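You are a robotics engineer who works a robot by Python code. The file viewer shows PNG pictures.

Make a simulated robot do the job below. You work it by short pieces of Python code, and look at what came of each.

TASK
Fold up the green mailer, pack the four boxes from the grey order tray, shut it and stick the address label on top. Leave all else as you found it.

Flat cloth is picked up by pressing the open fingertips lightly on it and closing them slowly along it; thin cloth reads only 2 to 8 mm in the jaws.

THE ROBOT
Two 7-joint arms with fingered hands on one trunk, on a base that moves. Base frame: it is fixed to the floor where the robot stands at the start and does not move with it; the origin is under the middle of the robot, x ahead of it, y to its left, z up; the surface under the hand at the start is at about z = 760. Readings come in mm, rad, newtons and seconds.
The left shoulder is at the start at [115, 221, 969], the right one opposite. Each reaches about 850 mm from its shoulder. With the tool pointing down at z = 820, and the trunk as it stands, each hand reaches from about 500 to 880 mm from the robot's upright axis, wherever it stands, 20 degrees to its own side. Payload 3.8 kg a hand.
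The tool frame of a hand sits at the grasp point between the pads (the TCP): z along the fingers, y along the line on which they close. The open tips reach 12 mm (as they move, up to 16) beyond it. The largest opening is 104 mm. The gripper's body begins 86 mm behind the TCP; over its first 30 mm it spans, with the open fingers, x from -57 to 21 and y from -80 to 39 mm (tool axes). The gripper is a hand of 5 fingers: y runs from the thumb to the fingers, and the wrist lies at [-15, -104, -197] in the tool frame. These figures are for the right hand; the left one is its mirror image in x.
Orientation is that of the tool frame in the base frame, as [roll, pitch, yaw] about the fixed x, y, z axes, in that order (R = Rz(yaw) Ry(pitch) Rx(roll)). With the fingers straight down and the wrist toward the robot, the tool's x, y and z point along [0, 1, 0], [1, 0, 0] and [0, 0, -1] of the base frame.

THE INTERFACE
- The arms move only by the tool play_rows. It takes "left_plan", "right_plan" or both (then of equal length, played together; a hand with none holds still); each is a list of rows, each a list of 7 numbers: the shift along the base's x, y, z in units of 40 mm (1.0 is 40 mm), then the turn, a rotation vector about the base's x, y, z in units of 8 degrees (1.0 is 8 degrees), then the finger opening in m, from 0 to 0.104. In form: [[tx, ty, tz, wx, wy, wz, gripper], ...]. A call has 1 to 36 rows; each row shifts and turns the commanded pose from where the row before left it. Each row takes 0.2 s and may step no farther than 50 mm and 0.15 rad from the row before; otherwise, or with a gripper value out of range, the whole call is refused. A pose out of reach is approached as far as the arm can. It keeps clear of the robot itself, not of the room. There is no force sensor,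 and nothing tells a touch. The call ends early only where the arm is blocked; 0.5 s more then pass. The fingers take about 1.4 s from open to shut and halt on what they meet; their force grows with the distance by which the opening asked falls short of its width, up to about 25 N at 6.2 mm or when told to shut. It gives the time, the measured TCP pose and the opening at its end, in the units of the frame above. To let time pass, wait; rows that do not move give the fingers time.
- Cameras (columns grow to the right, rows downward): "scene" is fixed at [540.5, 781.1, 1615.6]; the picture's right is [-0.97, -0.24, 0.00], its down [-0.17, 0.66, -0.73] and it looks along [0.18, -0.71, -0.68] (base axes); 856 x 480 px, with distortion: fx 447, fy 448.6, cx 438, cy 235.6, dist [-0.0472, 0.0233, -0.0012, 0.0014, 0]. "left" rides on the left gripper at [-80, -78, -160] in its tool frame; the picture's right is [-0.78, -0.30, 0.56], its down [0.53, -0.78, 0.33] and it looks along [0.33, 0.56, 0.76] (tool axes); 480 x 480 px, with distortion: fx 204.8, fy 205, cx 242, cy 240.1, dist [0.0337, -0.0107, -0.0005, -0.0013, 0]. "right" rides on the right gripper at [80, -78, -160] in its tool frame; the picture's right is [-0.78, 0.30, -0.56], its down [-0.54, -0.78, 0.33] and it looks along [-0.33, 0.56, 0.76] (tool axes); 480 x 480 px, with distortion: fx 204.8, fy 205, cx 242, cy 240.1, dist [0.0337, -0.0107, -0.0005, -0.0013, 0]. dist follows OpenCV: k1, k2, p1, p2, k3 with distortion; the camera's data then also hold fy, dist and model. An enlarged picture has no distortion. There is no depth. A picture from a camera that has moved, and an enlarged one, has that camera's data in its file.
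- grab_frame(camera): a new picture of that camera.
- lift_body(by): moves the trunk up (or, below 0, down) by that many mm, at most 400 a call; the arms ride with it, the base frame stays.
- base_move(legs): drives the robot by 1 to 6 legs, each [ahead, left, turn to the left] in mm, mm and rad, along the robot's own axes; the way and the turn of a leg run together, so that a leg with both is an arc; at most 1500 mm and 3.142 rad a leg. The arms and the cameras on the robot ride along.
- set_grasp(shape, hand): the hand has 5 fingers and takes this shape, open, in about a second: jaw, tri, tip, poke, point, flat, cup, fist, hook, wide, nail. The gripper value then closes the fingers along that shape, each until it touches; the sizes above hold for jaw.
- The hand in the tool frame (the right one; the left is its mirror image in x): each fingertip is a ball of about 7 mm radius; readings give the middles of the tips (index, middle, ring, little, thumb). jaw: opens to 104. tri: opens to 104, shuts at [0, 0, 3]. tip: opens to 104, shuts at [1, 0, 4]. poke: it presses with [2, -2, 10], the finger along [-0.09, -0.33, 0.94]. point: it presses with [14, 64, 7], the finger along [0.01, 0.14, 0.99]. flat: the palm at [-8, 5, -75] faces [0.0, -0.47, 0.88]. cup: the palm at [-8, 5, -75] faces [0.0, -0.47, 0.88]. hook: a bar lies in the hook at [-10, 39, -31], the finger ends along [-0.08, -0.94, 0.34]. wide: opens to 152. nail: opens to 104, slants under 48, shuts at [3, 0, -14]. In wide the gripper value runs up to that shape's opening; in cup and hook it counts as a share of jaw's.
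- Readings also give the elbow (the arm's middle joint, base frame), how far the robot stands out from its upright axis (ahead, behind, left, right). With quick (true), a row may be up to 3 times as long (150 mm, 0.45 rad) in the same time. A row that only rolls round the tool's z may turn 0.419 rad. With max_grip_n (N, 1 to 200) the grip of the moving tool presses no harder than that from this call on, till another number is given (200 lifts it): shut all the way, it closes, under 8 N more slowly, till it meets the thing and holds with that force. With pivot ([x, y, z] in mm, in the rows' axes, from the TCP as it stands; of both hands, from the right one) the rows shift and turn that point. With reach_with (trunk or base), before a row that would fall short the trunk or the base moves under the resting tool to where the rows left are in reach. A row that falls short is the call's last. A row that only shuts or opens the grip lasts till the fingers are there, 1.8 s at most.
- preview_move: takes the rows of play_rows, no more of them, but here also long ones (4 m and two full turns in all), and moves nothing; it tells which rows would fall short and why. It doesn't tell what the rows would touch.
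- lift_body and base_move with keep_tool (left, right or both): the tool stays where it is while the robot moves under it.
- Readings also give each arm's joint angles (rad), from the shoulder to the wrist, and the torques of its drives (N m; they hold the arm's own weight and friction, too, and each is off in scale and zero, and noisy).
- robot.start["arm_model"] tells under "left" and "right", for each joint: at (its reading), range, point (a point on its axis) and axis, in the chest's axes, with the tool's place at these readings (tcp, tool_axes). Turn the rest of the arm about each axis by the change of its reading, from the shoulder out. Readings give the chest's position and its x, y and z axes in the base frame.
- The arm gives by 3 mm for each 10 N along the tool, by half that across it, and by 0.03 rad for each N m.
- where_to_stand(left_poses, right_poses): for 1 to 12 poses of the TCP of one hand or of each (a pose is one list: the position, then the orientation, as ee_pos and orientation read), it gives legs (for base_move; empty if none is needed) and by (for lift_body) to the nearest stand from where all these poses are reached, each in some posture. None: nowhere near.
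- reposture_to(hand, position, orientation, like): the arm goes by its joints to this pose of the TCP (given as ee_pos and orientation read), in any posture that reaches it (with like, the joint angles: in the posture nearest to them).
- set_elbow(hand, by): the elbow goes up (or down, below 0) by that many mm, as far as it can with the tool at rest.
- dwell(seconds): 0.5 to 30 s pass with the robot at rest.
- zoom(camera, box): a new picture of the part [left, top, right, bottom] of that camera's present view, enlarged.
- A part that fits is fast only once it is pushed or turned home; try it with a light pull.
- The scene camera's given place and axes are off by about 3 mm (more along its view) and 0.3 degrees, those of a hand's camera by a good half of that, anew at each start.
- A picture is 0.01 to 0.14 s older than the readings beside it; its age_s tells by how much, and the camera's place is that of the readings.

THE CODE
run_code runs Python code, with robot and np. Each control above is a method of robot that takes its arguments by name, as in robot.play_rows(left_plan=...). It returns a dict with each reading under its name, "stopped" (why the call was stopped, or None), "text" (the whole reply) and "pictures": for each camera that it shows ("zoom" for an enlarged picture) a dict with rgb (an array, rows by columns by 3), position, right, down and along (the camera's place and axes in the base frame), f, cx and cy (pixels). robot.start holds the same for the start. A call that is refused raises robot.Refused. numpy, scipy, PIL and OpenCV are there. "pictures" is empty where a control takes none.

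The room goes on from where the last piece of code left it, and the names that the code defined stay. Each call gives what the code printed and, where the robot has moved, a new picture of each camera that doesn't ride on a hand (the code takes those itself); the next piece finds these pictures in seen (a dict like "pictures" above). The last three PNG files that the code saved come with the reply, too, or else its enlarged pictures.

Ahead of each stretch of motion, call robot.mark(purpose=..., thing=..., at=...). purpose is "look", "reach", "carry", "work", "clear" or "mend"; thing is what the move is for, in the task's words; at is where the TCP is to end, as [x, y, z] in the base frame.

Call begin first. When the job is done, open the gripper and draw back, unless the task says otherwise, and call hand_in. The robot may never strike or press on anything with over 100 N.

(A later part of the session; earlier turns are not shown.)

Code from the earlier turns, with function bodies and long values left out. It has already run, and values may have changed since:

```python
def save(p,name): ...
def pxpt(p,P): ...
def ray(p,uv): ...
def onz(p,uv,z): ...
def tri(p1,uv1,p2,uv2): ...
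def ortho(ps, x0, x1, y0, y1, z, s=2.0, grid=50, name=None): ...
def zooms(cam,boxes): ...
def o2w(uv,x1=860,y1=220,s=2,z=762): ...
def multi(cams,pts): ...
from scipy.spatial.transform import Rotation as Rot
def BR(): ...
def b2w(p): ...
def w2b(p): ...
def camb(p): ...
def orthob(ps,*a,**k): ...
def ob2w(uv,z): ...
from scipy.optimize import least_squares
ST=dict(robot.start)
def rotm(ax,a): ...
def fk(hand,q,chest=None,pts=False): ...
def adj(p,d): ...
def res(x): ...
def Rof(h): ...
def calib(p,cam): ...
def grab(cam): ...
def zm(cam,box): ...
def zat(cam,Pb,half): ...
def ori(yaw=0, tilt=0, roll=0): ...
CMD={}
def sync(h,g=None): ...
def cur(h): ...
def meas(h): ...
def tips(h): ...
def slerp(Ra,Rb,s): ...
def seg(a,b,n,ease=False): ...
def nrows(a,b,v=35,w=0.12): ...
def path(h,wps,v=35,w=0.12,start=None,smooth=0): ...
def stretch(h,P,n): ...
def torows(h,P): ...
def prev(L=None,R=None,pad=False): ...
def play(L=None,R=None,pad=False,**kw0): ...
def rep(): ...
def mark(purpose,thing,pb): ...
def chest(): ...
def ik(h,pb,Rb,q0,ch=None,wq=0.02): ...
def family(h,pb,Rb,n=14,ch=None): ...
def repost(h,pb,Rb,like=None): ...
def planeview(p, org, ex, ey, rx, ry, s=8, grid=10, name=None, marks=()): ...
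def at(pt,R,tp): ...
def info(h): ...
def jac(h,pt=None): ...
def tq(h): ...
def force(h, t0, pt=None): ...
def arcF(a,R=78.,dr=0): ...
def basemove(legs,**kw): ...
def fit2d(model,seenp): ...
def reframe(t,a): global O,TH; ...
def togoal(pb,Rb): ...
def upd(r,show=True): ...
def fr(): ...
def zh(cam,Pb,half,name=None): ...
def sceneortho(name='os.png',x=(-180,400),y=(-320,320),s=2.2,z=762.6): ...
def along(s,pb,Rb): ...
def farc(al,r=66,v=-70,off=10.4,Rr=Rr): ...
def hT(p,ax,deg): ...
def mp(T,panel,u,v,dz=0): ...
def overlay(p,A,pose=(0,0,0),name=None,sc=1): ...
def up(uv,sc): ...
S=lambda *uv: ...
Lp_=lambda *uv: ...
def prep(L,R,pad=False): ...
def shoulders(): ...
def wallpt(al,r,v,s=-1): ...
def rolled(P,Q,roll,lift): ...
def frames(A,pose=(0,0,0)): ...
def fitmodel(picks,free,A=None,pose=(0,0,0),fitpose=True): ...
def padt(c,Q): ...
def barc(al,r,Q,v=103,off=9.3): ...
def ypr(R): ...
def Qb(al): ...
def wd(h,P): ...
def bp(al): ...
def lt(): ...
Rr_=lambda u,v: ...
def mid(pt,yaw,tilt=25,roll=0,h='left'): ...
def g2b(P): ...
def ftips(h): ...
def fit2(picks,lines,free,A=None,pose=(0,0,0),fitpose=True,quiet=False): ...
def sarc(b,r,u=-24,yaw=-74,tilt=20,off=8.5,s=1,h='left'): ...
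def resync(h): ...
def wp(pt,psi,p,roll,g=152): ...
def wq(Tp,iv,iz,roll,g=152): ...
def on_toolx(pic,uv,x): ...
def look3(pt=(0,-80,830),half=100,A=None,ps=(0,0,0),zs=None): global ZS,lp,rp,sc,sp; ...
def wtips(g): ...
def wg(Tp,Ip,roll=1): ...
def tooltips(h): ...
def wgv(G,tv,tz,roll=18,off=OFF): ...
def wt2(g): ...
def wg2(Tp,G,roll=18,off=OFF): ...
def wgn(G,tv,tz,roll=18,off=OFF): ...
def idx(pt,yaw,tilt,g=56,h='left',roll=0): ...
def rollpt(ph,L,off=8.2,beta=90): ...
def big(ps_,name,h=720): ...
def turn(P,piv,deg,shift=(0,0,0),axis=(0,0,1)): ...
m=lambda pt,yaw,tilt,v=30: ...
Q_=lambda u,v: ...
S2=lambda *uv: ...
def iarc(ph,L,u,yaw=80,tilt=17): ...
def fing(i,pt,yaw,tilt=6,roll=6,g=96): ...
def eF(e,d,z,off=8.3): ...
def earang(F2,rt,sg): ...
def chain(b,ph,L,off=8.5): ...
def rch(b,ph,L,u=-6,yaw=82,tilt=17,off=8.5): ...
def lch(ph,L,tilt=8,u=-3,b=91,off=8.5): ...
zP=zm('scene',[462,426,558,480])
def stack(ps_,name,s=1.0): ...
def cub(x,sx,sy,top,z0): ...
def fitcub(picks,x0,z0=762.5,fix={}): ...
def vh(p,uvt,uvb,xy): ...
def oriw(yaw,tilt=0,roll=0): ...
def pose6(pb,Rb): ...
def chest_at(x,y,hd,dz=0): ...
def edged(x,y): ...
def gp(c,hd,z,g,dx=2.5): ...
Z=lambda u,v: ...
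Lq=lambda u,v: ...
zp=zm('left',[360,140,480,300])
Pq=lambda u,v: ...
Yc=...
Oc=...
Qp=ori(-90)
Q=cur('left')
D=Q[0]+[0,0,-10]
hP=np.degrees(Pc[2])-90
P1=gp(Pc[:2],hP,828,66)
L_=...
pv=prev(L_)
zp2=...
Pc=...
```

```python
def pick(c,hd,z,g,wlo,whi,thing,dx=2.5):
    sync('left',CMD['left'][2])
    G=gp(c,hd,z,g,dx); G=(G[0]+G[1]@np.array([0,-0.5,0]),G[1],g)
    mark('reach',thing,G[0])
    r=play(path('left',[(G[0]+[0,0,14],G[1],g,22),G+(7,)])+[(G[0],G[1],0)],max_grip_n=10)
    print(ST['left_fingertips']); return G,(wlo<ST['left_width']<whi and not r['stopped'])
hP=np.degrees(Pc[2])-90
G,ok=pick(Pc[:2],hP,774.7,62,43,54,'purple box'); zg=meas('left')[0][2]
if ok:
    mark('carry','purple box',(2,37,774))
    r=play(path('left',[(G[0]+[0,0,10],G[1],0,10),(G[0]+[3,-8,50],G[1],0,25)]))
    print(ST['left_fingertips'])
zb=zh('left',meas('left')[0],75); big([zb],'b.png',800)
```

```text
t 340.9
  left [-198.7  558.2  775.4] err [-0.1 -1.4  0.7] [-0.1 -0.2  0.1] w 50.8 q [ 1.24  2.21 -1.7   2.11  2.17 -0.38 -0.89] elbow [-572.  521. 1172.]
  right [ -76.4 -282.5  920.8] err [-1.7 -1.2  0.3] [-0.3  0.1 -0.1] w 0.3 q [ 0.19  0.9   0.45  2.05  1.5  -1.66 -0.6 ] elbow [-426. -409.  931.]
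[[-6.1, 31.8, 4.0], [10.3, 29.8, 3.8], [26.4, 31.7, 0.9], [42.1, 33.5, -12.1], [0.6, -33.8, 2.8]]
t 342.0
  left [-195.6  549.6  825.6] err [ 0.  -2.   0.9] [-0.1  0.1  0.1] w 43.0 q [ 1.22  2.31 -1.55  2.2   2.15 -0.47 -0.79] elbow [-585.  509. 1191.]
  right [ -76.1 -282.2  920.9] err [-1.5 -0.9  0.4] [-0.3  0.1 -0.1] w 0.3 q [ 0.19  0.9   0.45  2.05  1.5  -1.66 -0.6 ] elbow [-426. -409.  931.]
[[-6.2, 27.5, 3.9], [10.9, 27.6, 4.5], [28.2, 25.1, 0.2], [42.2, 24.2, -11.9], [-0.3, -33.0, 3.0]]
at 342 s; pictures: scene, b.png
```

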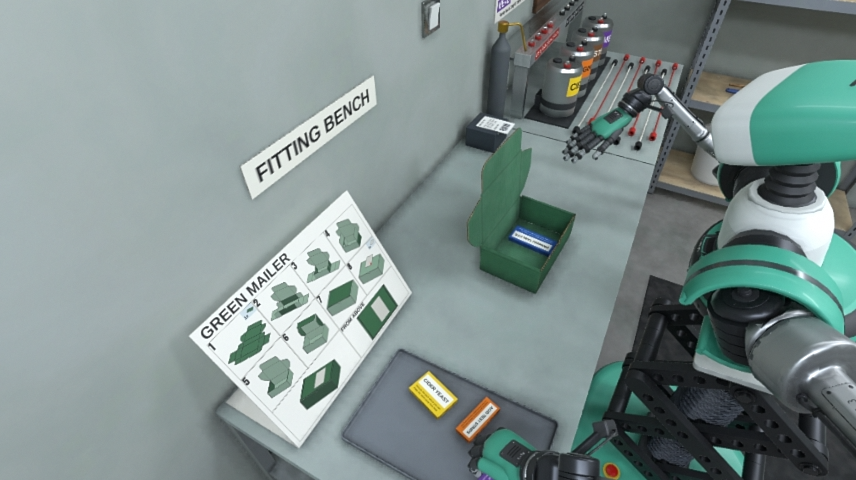

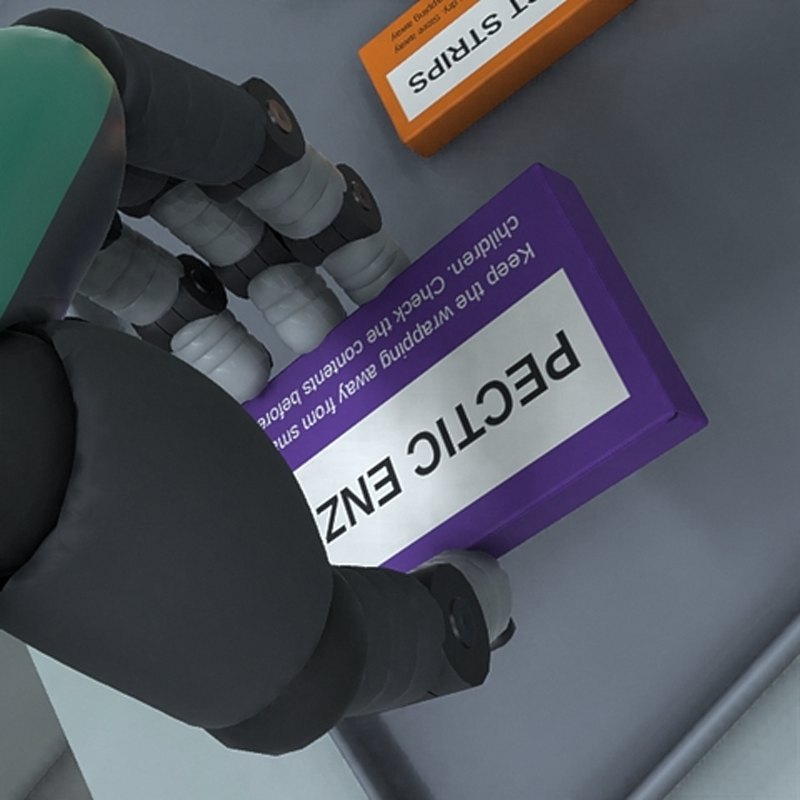

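```python
def inhand(p,h,picks,lines,dims,x0=(2.5,0,5,0,0,0)):
    # pose of a cuboid in the tool frame; cuboid axes = tool axes (z down), top face at -H/2
    pw=np.array(ST[h+'_ee_pos']); Rw=Rof(h); c=(np.array(p['position'])-pw)@Rw
    PR=[(ray(p,uv)@Rw,np.array(k,float)) for uv,k in picks]; LR=[(ray(p,uv)@Rw,np.array(a,float),np.array(b,float)) for uv,a,b in lines]; D=np.array(dims)/2
    def f(x):
        Q=Rot.from_rotvec(x[3:]).as_matrix(); r=[]
        for d,k in PR:
            X=x[:3]+Q@(k*D)-c; r+=list(X-d*(X@d))
        for d,a,b in LR:
            A_,B_=x[:3]+Q@(a*D),x[:3]+Q@(b*D); n=np.cross(d,B_-A_); r.append((A_-c)@n/np.linalg.norm(n))
        return np.array(r)
    s=least_squares(f,np.array(x0,float)); print('centre',s.x[:3].round(1),'rot',np.degrees(s.x[3:]).round(1),'res',np.abs(s.fun).max().round(1))
    Q=Rot.from_rotvec(s.x[3:]).as_matrix(); C=np.array([s.x[:3]+Q@(np.array([a,b,cc])*D) for a in (-1,1) for b in (-1,1) for cc in (-1,1)]); print(C.round(1)); return s.x,C
xh,Ch=inhand(zb,'left',[(Lq(541,162),(-1,1,-1)),(Lq(683,411),(-1,-1,-1)),(Lq(708,424),(-1,-1,1)),(Lq(573,180),(-1,1,1))],[(Lq(245,402),(-1,1,-1),(1,1,-1)),(Lq(440,552),(-1,-1,-1),(1,-1,-1)),(Lq(505,557),(-1,-1,1),(1,-1,1))],(100,49.5,10.5))
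zs=zm('scene',[440,420,548,480]); big([zs],'a.png',600)
```

```text
centre [ 5.4 -4.7  3.9] rot [ 4.4 -5.4 -2.2] res 1.3
[[-44.7 -26.8  -7.9]
 [-45.7 -27.6   2.5]
 [-43.   22.5  -4. ]
 [-44.   21.7   6.4]
 [ 54.7 -31.1   1.4]
 [ 53.7 -31.8  11.8]
 [ 56.5  18.3   5.2]
 [ 55.5  17.5  15.7]]
at 342 s; pictures: a.png
```

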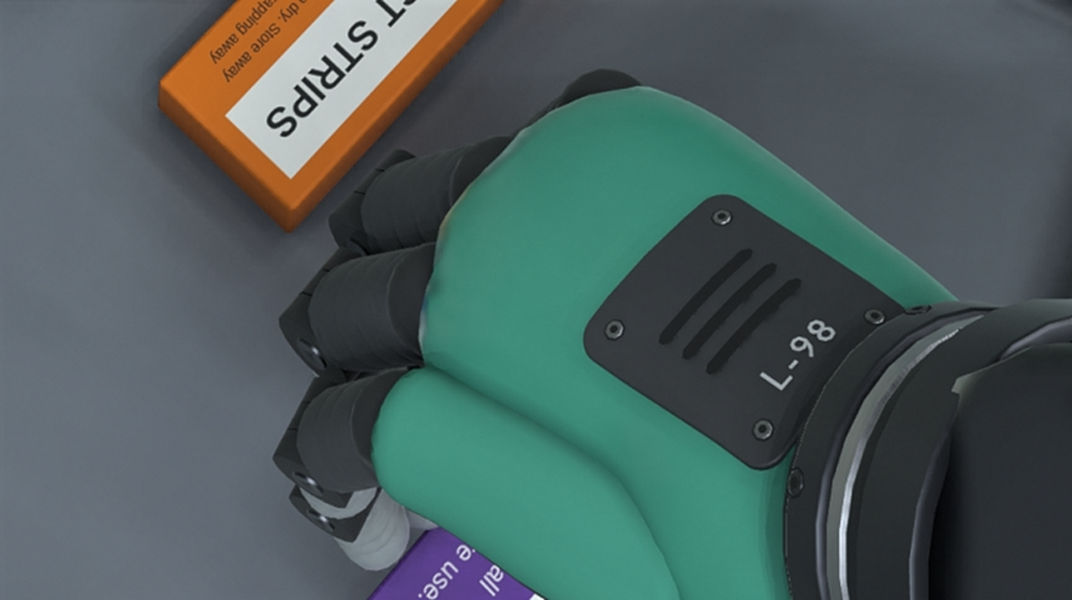

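```python
Qp=ori(-90); Q=cur('left')
L_=path('left',[(Q[0]+[50,-110,60],slerp(Q[1],Qp,0.3),0,42),((-8,100,890),Qp,0,45),((0,38,868),Qp,0,32),((0,36,820),Qp,0,28),((0,36,786),Qp,0,20)],smooth=1)
mark('carry','purple box',(0,36,775))
pv=prev(L_)
if 'fall short' not in pv['text']:
    r=play(L_); print((tips('left')-ftips('left')).mean(0).round(1), ST['left_fingertips'])
    look3((0,0,830),130)
```

```text
preview 20 rows: every row is in reach
left fingertips at the last pose, as now bent (base frame): [[518.0, -83.0, 782.0], [534.0, -88.0, 782.0], [551.0, -90.0, 786.0], [565.0, -93.0, 798.0], [542.0, -26.0, 783.0]]
t 346.4
  left [ -1.   32.7 785.2] err [-1.  -3.3 -0.8] [-0.3  0.1 -0. ] w 42.2 q [ 1.25  0.49 -1.24  1.58  1.47 -1.11 -0.64] elbow [-200.  382.  977.]
  right [ -76.1 -282.1  920.9] err [-1.4 -0.8  0.4] [-0.3  0.1 -0.1] w 0.3 q [ 0.19  0.9   0.45  2.05  1.5  -1.66 -0.6 ] elbow [-426. -409.  931.]
[-0.  -1.  -0.9] [[-6.4, 27.6, 4.5], [10.9, 27.6, 4.5], [28.2, 25.1, 0.2], [41.8, 23.2, -12.4], [-0.3, -33.0, 3.0]]
at 346 s; pictures: scene, ov.png, ov2.png
```

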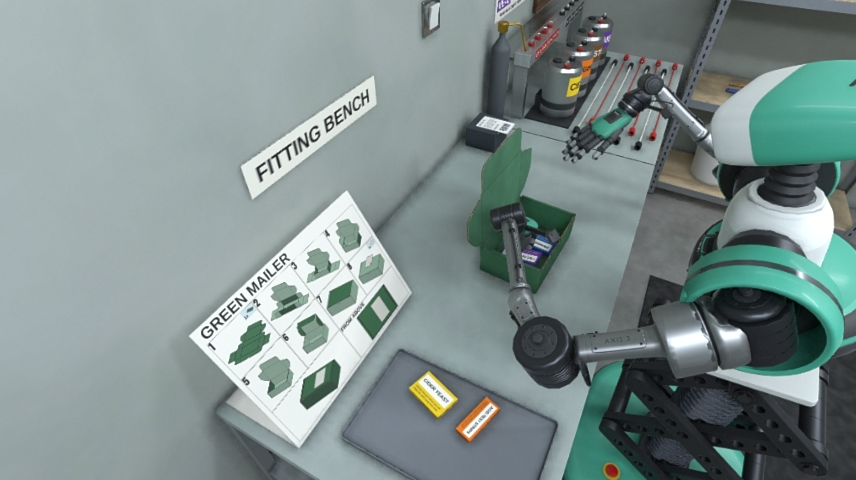

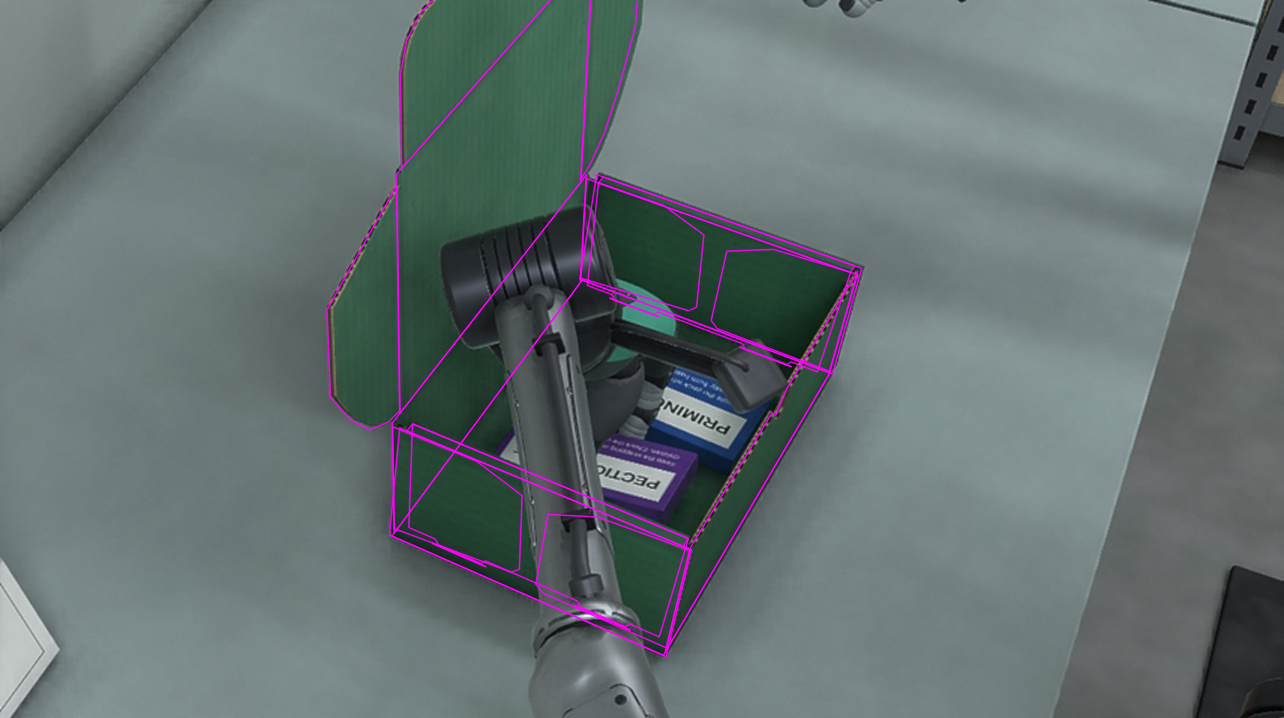

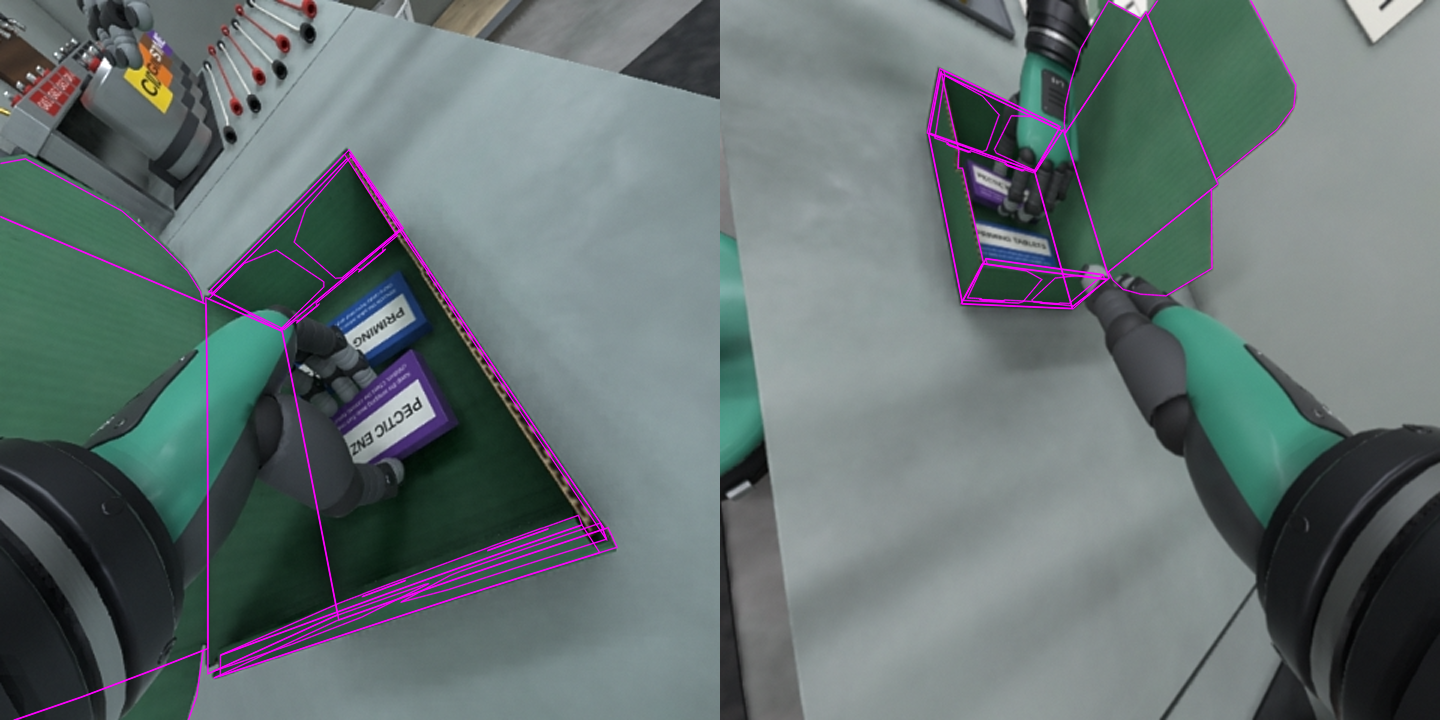

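```python
Q=cur('left'); D=Q[0]+[0,2,-10]
mark('carry','purple box',D)
r=play(path('left',[(D,Q[1],0,6)])+[(D,Q[1],59)])
print(ST['left_fingertips'])
hY=np.degrees(Yc[2])
P1=gp(Yc[:2],hY,826,98)
L_=path('left',[(D+[0,0,14],Q[1],59,14),((0,36,865),Q[1],62,40),((-8,90,892),slerp(Q[1],P1[1],0.1),70,45),(P1[0]+[-5,-70,50],slerp(Q[1],P1[1],0.9),98,48),P1+(40,)],smooth=1,w=0.14)
mark('reach','yellow box',gp(Yc[:2],hY,775,66)[0])
pv=prev(L_)
if 'fall short' not in pv['text'] and ST['left_width']>54:
    r=play(L_); lp=grab('left'); zp2=zh('left',w2b([640,380,775]),75); big([lp,zp2],'b.png',800)
    print((tips('left')-ftips('left')).mean(0).round(1), ST['left_fingertips'])
    zi=zh('scene',(0,0,790),30); big([zi],'a.png',600)
```

```text
t 348.7
  left [-5.000e-01  3.500e+01  7.767e+02] err [-0.5 -3.   0.7] [-0.4 -0.2  0. ] w 58.6 q [ 1.23  0.49 -1.24  1.57  1.46 -1.09 -0.66] elbow [-200.  379.  974.]
  right [ -76.3 -282.1  921. ] err [-1.6 -0.8  0.5] [-0.3  0.1 -0.1] w 0.3 q [ 0.19  0.9   0.45  2.05  1.5  -1.66 -0.6 ] elbow [-426. -409.  931.]
[[-5.9, 36.0, 3.5], [11.1, 36.2, 3.2], [27.9, 38.0, 0.3], [42.1, 38.9, -12.2], [1.3, -38.0, 2.2]]
preview 16 rows: every row is in reach
left fingertips at the last pose, as now bent (base frame): [[683.0, 339.0, 822.0], [692.0, 354.0, 822.0], [703.0, 367.0, 826.0], [711.0, 378.0, 838.0], [624.0, 384.0, 823.0]]
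t 352.4
  left [ -8.9 474.3 823.3] err [-2.2 -0.8 -2.7] [-0.1  0.2 -0.2] w 98.7 q [ 0.98  1.68 -1.04  1.95  1.47 -0.66  0.09] elbow [-432.  561. 1118.]
  right [ -76.2 -282.   921. ] err [-1.6 -0.7  0.5] [-0.3  0.1 -0.1] w 0.3 q [ 0.18  0.89  0.45  2.05  1.5  -1.66 -0.6 ] elbow [-426. -409.  931.]
[-0.9  1.2 -3. ] [[-6.3, 51.2, 5.2], [11.0, 57.2, 4.3], [27.9, 56.0, 0.0], [42.5, 55.0, -17.7], [-0.3, -57.2, 1.7]]
at 352 s; pictures: scene, b.png, a.png
```

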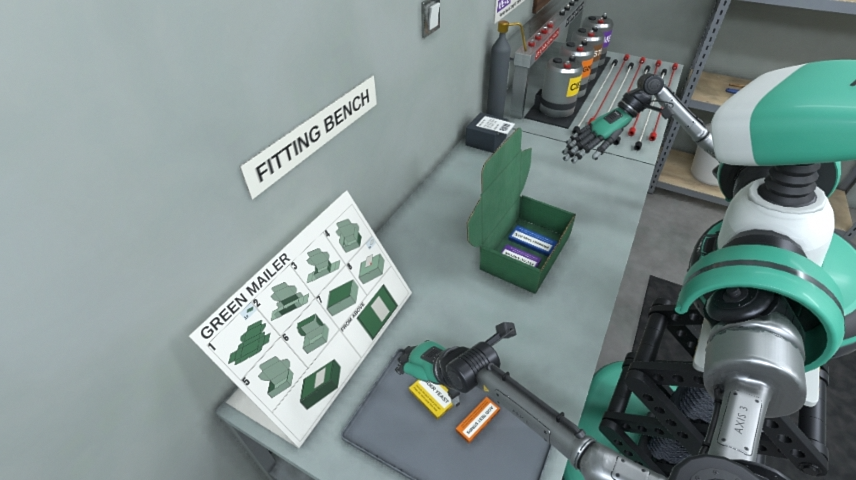

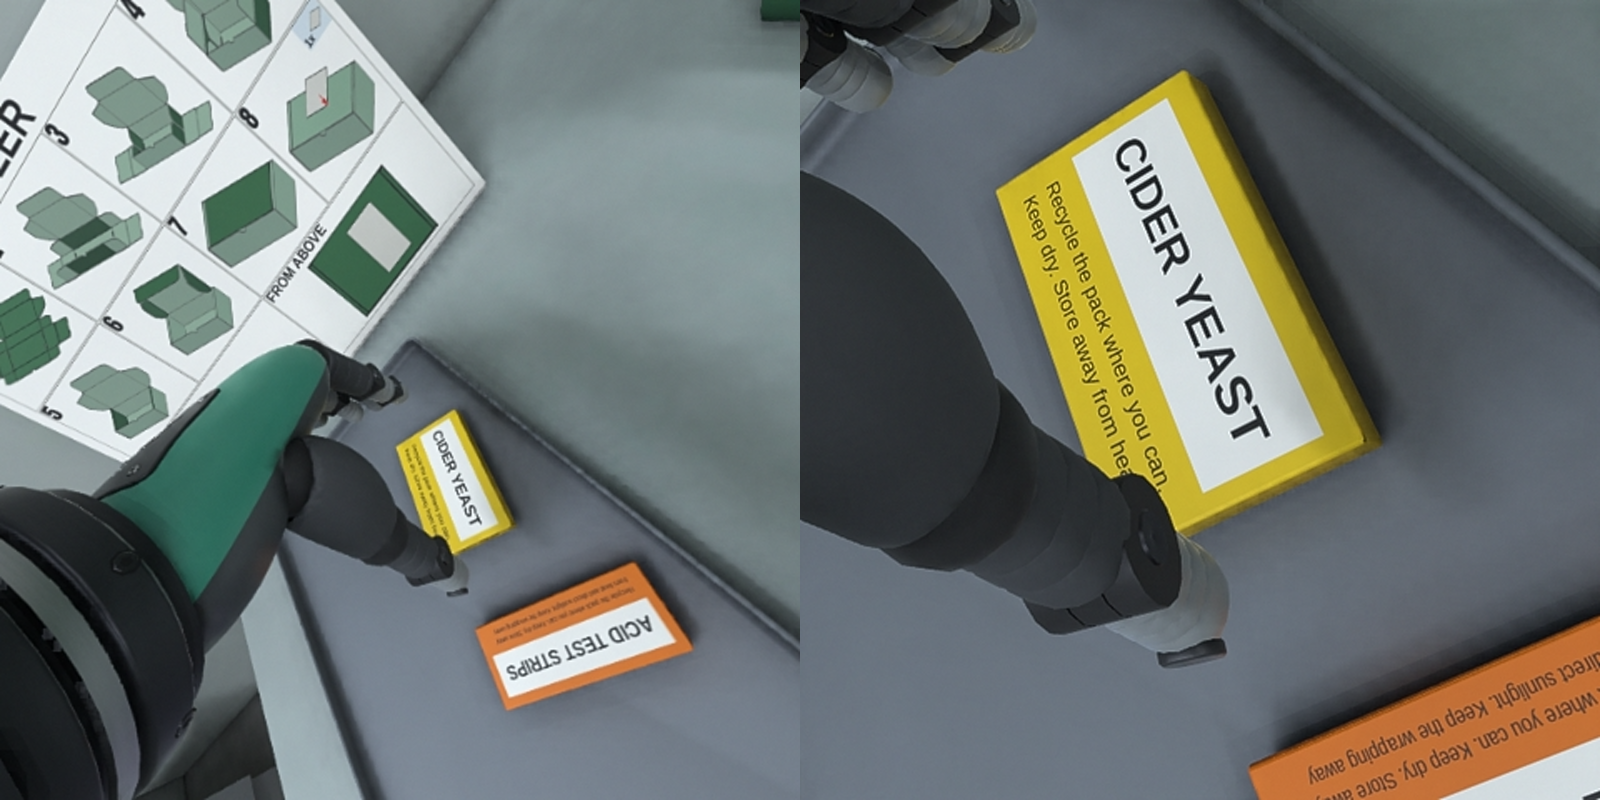

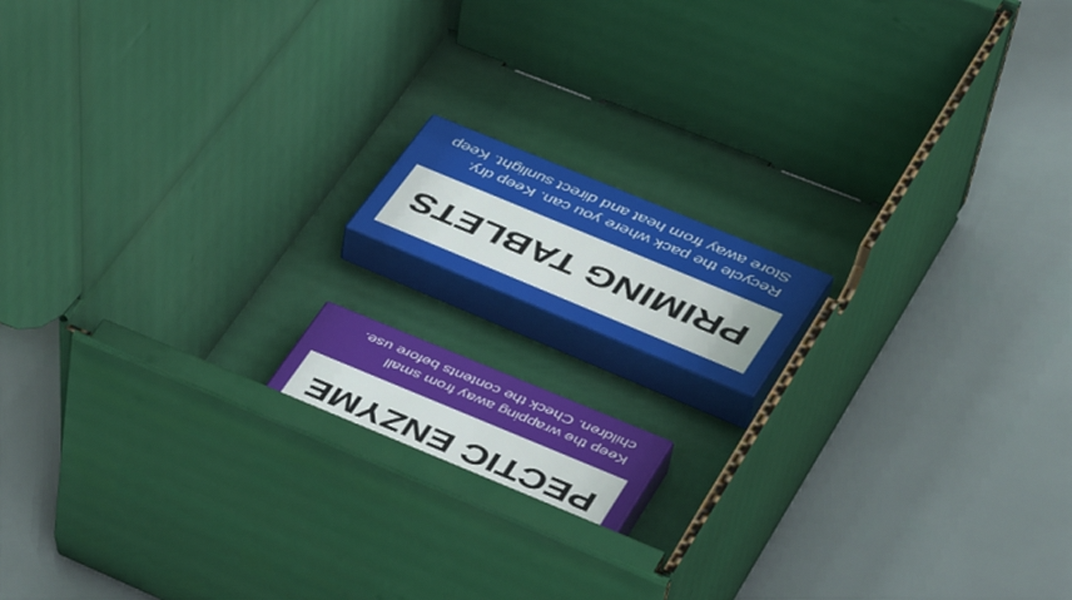

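```python
print([onz(zp2,Z(*uv),776.3).round(1) for uv in [(1186,69),(996,190),(1364,440)]],[cub(Yc,*k_,765.5).round(1) for k_ in [(1,-1,1),(1,1,1),(-1,-1,1)]])
print([onz(lp,Lq(*uv),776.3).round(1) for uv in [(634,562),(476,627),(507,710),(693,648)]],[cub(Oc,*k_,765.5).round(1) for k_ in [(-1,-1,1),(1,-1,1),(1,1,1),(-1,1,1)]])
print([w2b(onz(zi,((u+.5)/1.2526-.5,(v+.5)/1.2526-.5),775)).round(1) for u,v in [(433,115),(345,228),(752,398),(329,302),(674,441)]])
def pick(c,hd,z,g,wlo,whi,thing,dx=2.5):
    sync('left',CMD['left'][2])
    G=gp(c,hd,z,g,dx); G=(G[0]+G[1]@np.array([0,-0.5,0]),G[1],g)
    mark('reach',thing,G[0])
    r=play(path('left',[(G[0]+[0,0,14],G[1],g,22),G+(7,)]))
    e=meas('left')[0][2]-z; print(ST['left_fingertips'])
    G=(G[0]-[0,0,min(max(e,-2),4) if abs(e)>1 else 0],G[1],g)
    r=play([(G[0],G[1],0)],max_grip_n=10)
    print(ST['left_fingertips']); return G,(wlo<ST['left_width']<whi and not r['stopped'])
G,ok=pick(Yc[:2],hY,774.7,102,76,92,'yellow box',dx=4)
if ok:
    mark('carry','yellow box',(-2,-45,786))
    r=play(path('left',[(G[0]+[0,0,10],G[1],0,10),(G[0]+[0,-8,50],G[1],0,25)]))
    print(ST['left_fingertips'])
zb=zh('left',meas('left')[0],85); big([zb],'b.png',800)
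```

```text
[array([679.9, 322.2, 776.3]), array([709.1, 368.1, 776.3]), array([609.6, 367.1, 776.3])] [array([680.5, 321.9, 776.3]), array([709.6, 368.1, 776.3]), array([609.1, 366.8, 776.3])]
[array([555.1, 348.3, 776.3]), array([600.2, 423.6, 776.3]), array([570.5, 441.9, 776.3]), array([526.1, 365.6, 776.3])] [array([553.9, 348.1, 777. ]), array([599.8, 425.1, 777. ]), array([570.4, 442.7, 777. ]), array([524.5, 365.7, 777. ])]
[array([ 59.1, -69.9, 775. ]), array([ 60.4, -15. , 775. ]), array([-58.5, -12.1, 775. ]), array([ 51.6,  13.5, 775. ]), array([-47.1,  13.3, 775. ])]
t 354.1
  left [ -6.4 472.7 776.7] err [ 1.2 -1.   2. ] [-0.1 -0.3  0.2] w 98.1 q [ 0.92  1.62 -1.09  1.91  1.36 -0.56  0.14] elbow [-420.  559. 1104.]
  right [ -76.2 -282.1  920.9] err [-1.5 -0.8  0.4] [-0.3  0.1 -0.1] w 0.3 q [ 0.19  0.89  0.45  2.05  1.5  -1.66 -0.6 ] elbow [-426. -409.  931.]
[[-5.3, 54.7, 4.3], [11.0, 57.2, 4.3], [28.0, 60.0, 0.0], [43.1, 57.9, -19.0], [-0.2, -59.0, 1.8]]
t 354.9
  left [ -6.1 472.5 775.4] err [ 1.4 -1.3  2.7] [ 0.  -0.3  0.2] w 94.3 q [ 0.92  1.61 -1.1   1.9   1.35 -0.55  0.14] elbow [-420.  559. 1104.]
  right [ -76.2 -282.2  920.9] err [-1.6 -0.9  0.4] [-0.3  0.1 -0.1] w 0.3 q [ 0.18  0.89  0.45  2.05  1.5  -1.66 -0.6 ] elbow [-426. -409.  931.]
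[[-6.0, 54.2, 3.8], [11.0, 49.5, 3.9], [28.5, 48.9, -0.3], [42.8, 54.4, -17.8], [-0.2, -54.7, 3.9]]
at 355 s; pictures: scene, b.png
```

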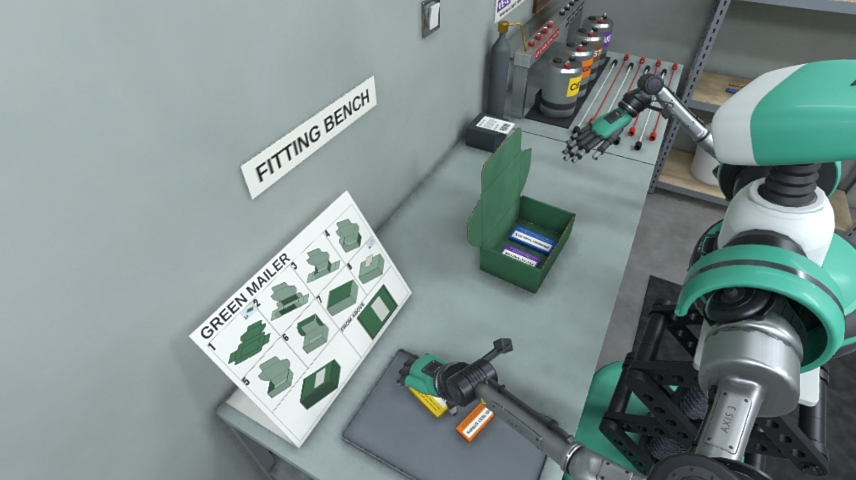

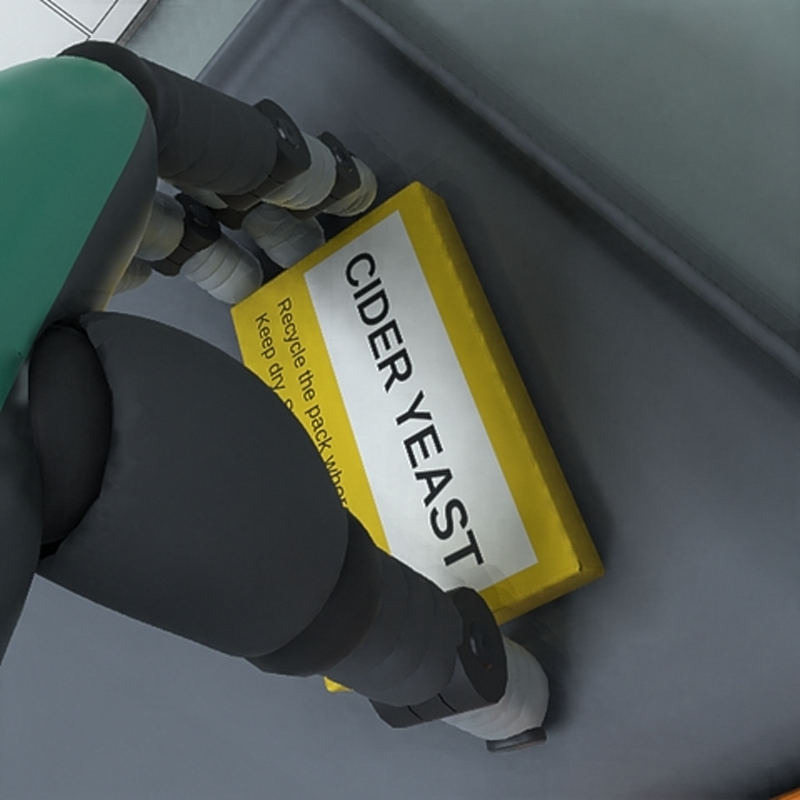

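```python
Q=cur('left'); U=Q[0]+[0,0,3.5]
mark('reach','yellow box',U)
r=play([(U,Q[1],0),(U,Q[1],0)])
print(ST['left_fingertips'])
zb=zh('left',meas('left')[0],85); big([zb],'b.png',800)
```

```text
t 355.9
  left [ -6.6 473.5 777.4] err [ 1.  -0.2  1.2] [-0.1 -0.1  0.2] w 90.4 q [ 0.92  1.62 -1.09  1.91  1.36 -0.56  0.14] elbow [-419.  562. 1102.]
  right [ -76.2 -282.1  920.9] err [-1.5 -0.8  0.4] [-0.3  0.1 -0.1] w 0.3 q [ 0.19  0.89  0.45  2.05  1.5  -1.66 -0.6 ] elbow [-426. -409.  931.]
[[-5.6, 52.8, 5.3], [10.3, 43.7, 3.9], [28.1, 43.8, 0.6], [41.8, 52.2, -17.1], [-0.9, -52.8, 4.3]]
at 356 s; pictures: scene, b.png
```

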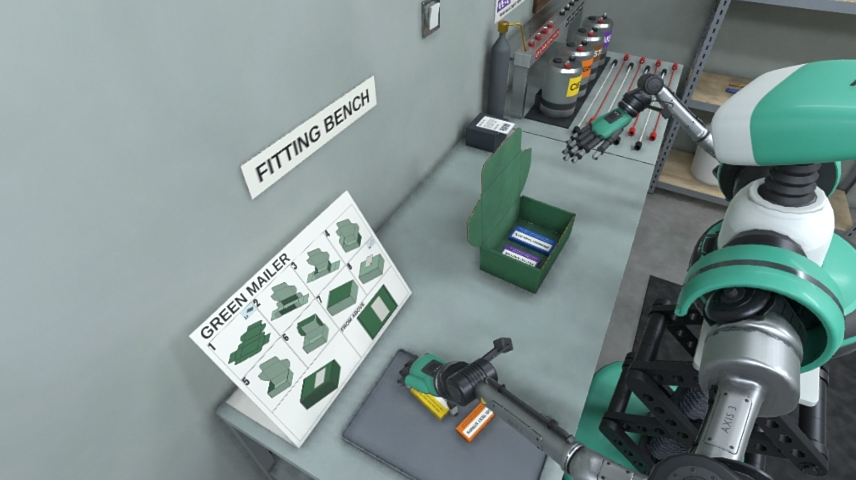

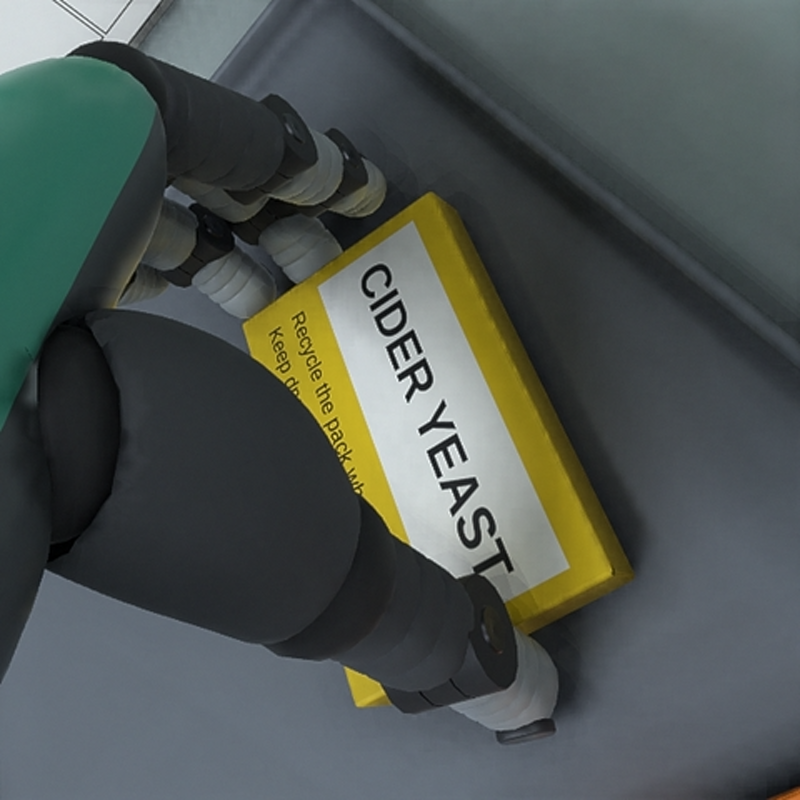

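```python
Q=cur('left'); U=Q[0]+Q[1]@np.array([0,-3,0])+[0,0,-0.3]
mark('mend','yellow box',U)
r=play([(U,Q[1],100),(U,Q[1],0)])
print(ST['left_fingertips'])
ft=np.array(ST['left_fingertips'])
if 78<ST['left_width']<88 and abs(ft[0,1]-ft[1,1])<4:
    mark('carry','yellow box',(-2,-45,786))
    r=play(path('left',[(U+[0,0,10],Q[1],0,10),(U+[0,-8,50],Q[1],0,25)]))
    print(ST['left_fingertips'])
zb=zh('left',meas('left')[0],85); big([zb],'b.png',800)
```

```text
t 356.8
  left [ -9.5 472.3 778. ] err [ 1.  -2.2  2.1] [-0.1 -0.2  0.2] w 88.2 q [ 0.92  1.63 -1.09  1.92  1.36 -0.55  0.14] elbow [-421.  561. 1107.]
  right [ -76.1 -282.2  920.9] err [-1.5 -0.9  0.4] [-0.3  0.1 -0.1] w 0.3 q [ 0.19  0.89  0.45  2.05  1.5  -1.66 -0.6 ] elbow [-426. -409.  931.]
[[-5.8, 48.4, 4.8], [11.2, 44.6, 3.7], [28.1, 43.8, 0.6], [41.1, 46.1, -13.4], [-0.2, -55.0, 3.9]]
at 357 s; pictures: scene, b.png
```

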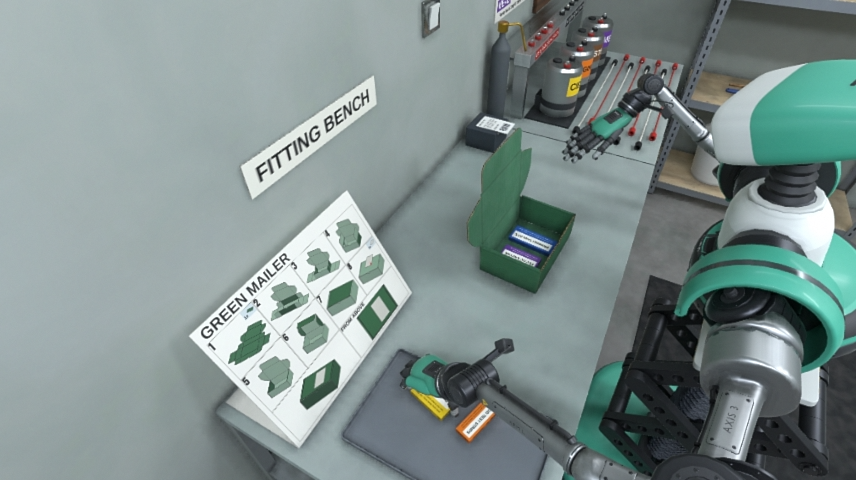

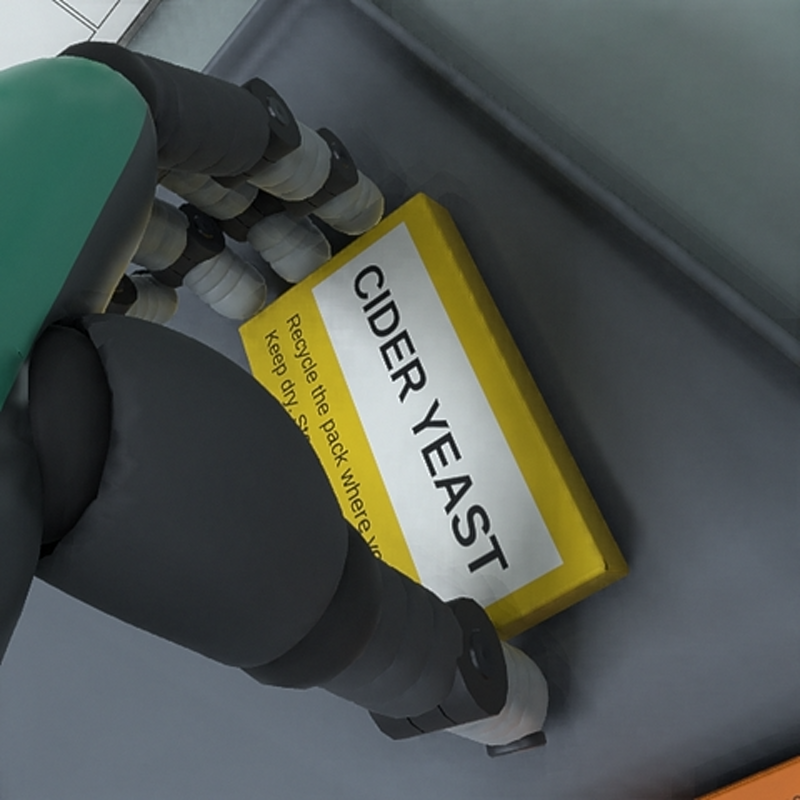

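```python
Q=cur('left'); U=Q[0]+[0,0,-1]
r=play([(U,Q[1],0),(U,Q[1],0)],max_grip_n=14)
print(ST['left_fingertips'])
ft=np.array(ST['left_fingertips'])
if 78<ft[1,1]-ft[4,1]-14<84.5:
    mark('carry','yellow box',(-2,-45,786))
    r=play(path('left',[(U+[0,0,10],Q[1],0,8),(U+[0,-3,30],Q[1],0,20)]))
    print(ST['left_fingertips'])
zb=zh('left',meas('left')[0],85); big([zb],'b.png',800)
```

```text
t 358.3
  left [ -9.1 472.3 777.7] err [ 1.4 -2.2  2.8] [-0.2 -0.   0.1] w 82.9 q [ 0.92  1.62 -1.09  1.91  1.37 -0.56  0.13] elbow [-421.  562. 1101.]
  right [ -76.2 -282.2  920.9] err [-1.6 -0.9  0.4] [-0.3  0.1 -0.1] w 0.3 q [ 0.18  0.89  0.45  2.05  1.5  -1.66 -0.6 ] elbow [-426. -409.  931.]
[[-5.5, 43.3, 3.4], [10.9, 43.2, 4.0], [28.2, 41.6, -0.5], [43.8, 41.1, -12.3], [0.1, -51.3, 3.2]]
t 359.6
  left [-10.9 470.5 807.7] err [-0.5 -1.1  2.8] [-0.2 -0.2  0.1] w 82.9 q [ 0.94  1.66 -1.05  1.96  1.41 -0.61  0.13] elbow [-430.  563. 1114.]
  right [ -76.2 -282.1  920.9] err [-1.5 -0.8  0.4] [-0.3  0.1 -0.1] w 0.3 q [ 0.19  0.89  0.45  2.05  1.5  -1.66 -0.6 ] elbow [-426. -409.  931.]
[[-5.5, 43.3, 3.4], [10.9, 43.2, 4.0], [27.4, 42.3, -0.8], [43.8, 41.1, -12.3], [0.1, -51.3, 3.2]]
at 360 s; pictures: scene, b.png
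```

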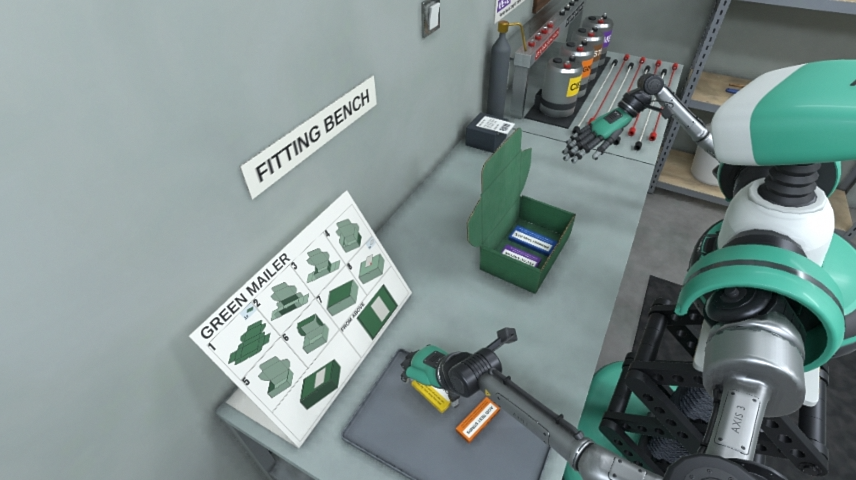

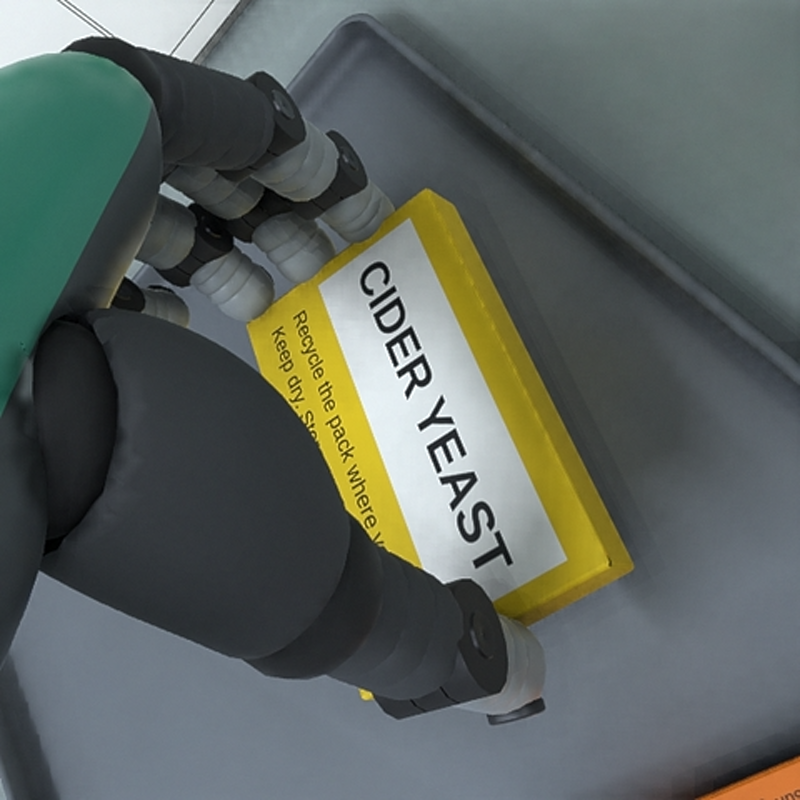

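```python
Qp=ori(-1); Q=cur('left')
print(tips('right').round(0))
L_=path('left',[(Q[0]+[-5,-70,72],slerp(Q[1],Qp,0.3),0,42),((-12,20,888),Qp,0,48),((-2,-42,866),Qp,0,32),((0,-43,820),Qp,0,28),((0,-43,795),Qp,0,18)],smooth=1)
mark('carry','yellow box',(0,-45,788))
pv=prev(L_)
if 'fall short' not in pv['text']:
    r=play(L_); print((tips('left')-ftips('left')).mean(0).round(1), ST['left_fingertips'])
    look3((0,0,830),130)
```

```text
[[ -25. -200.  946.]
 [  -1. -207.  941.]
 [  11. -227.  945.]
 [  13. -258.  958.]
 [ -72. -213.  968.]]
preview 18 rows: every row is in reach
left fingertips at the last pose, as now bent (base frame): [[550.0, -152.0, 794.0], [555.0, -136.0, 794.0], [559.0, -120.0, 798.0], [563.0, -105.0, 810.0], [462.0, -117.0, 793.0]]
t 364.4
  left [ 7.000e-01 -4.490e+01  7.972e+02] err [ 0.7 -1.9  2.2] [ 0.3 -0.3  0.2] w 82.6 q [ 1.29  0.12 -1.43  1.63  0.44 -1.6   1.4 ] elbow [-181.  272.  972.]
  right [ -76.2 -282.1  920.9] err [-1.5 -0.8  0.4] [-0.3  0.1 -0.1] w 0.3 q [ 0.19  0.89  0.45  2.05  1.49 -1.66 -0.6 ] elbow [-421. -410.  928.]
[-0.4 -0.1 -0.4] [[-5.5, 43.3, 3.4], [10.9, 43.2, 4.0], [27.4, 39.6, 0.8], [43.8, 41.1, -12.3], [-0.3, -52.2, 3.9]]
at 364 s; pictures: scene, ov.png, ov2.png
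```

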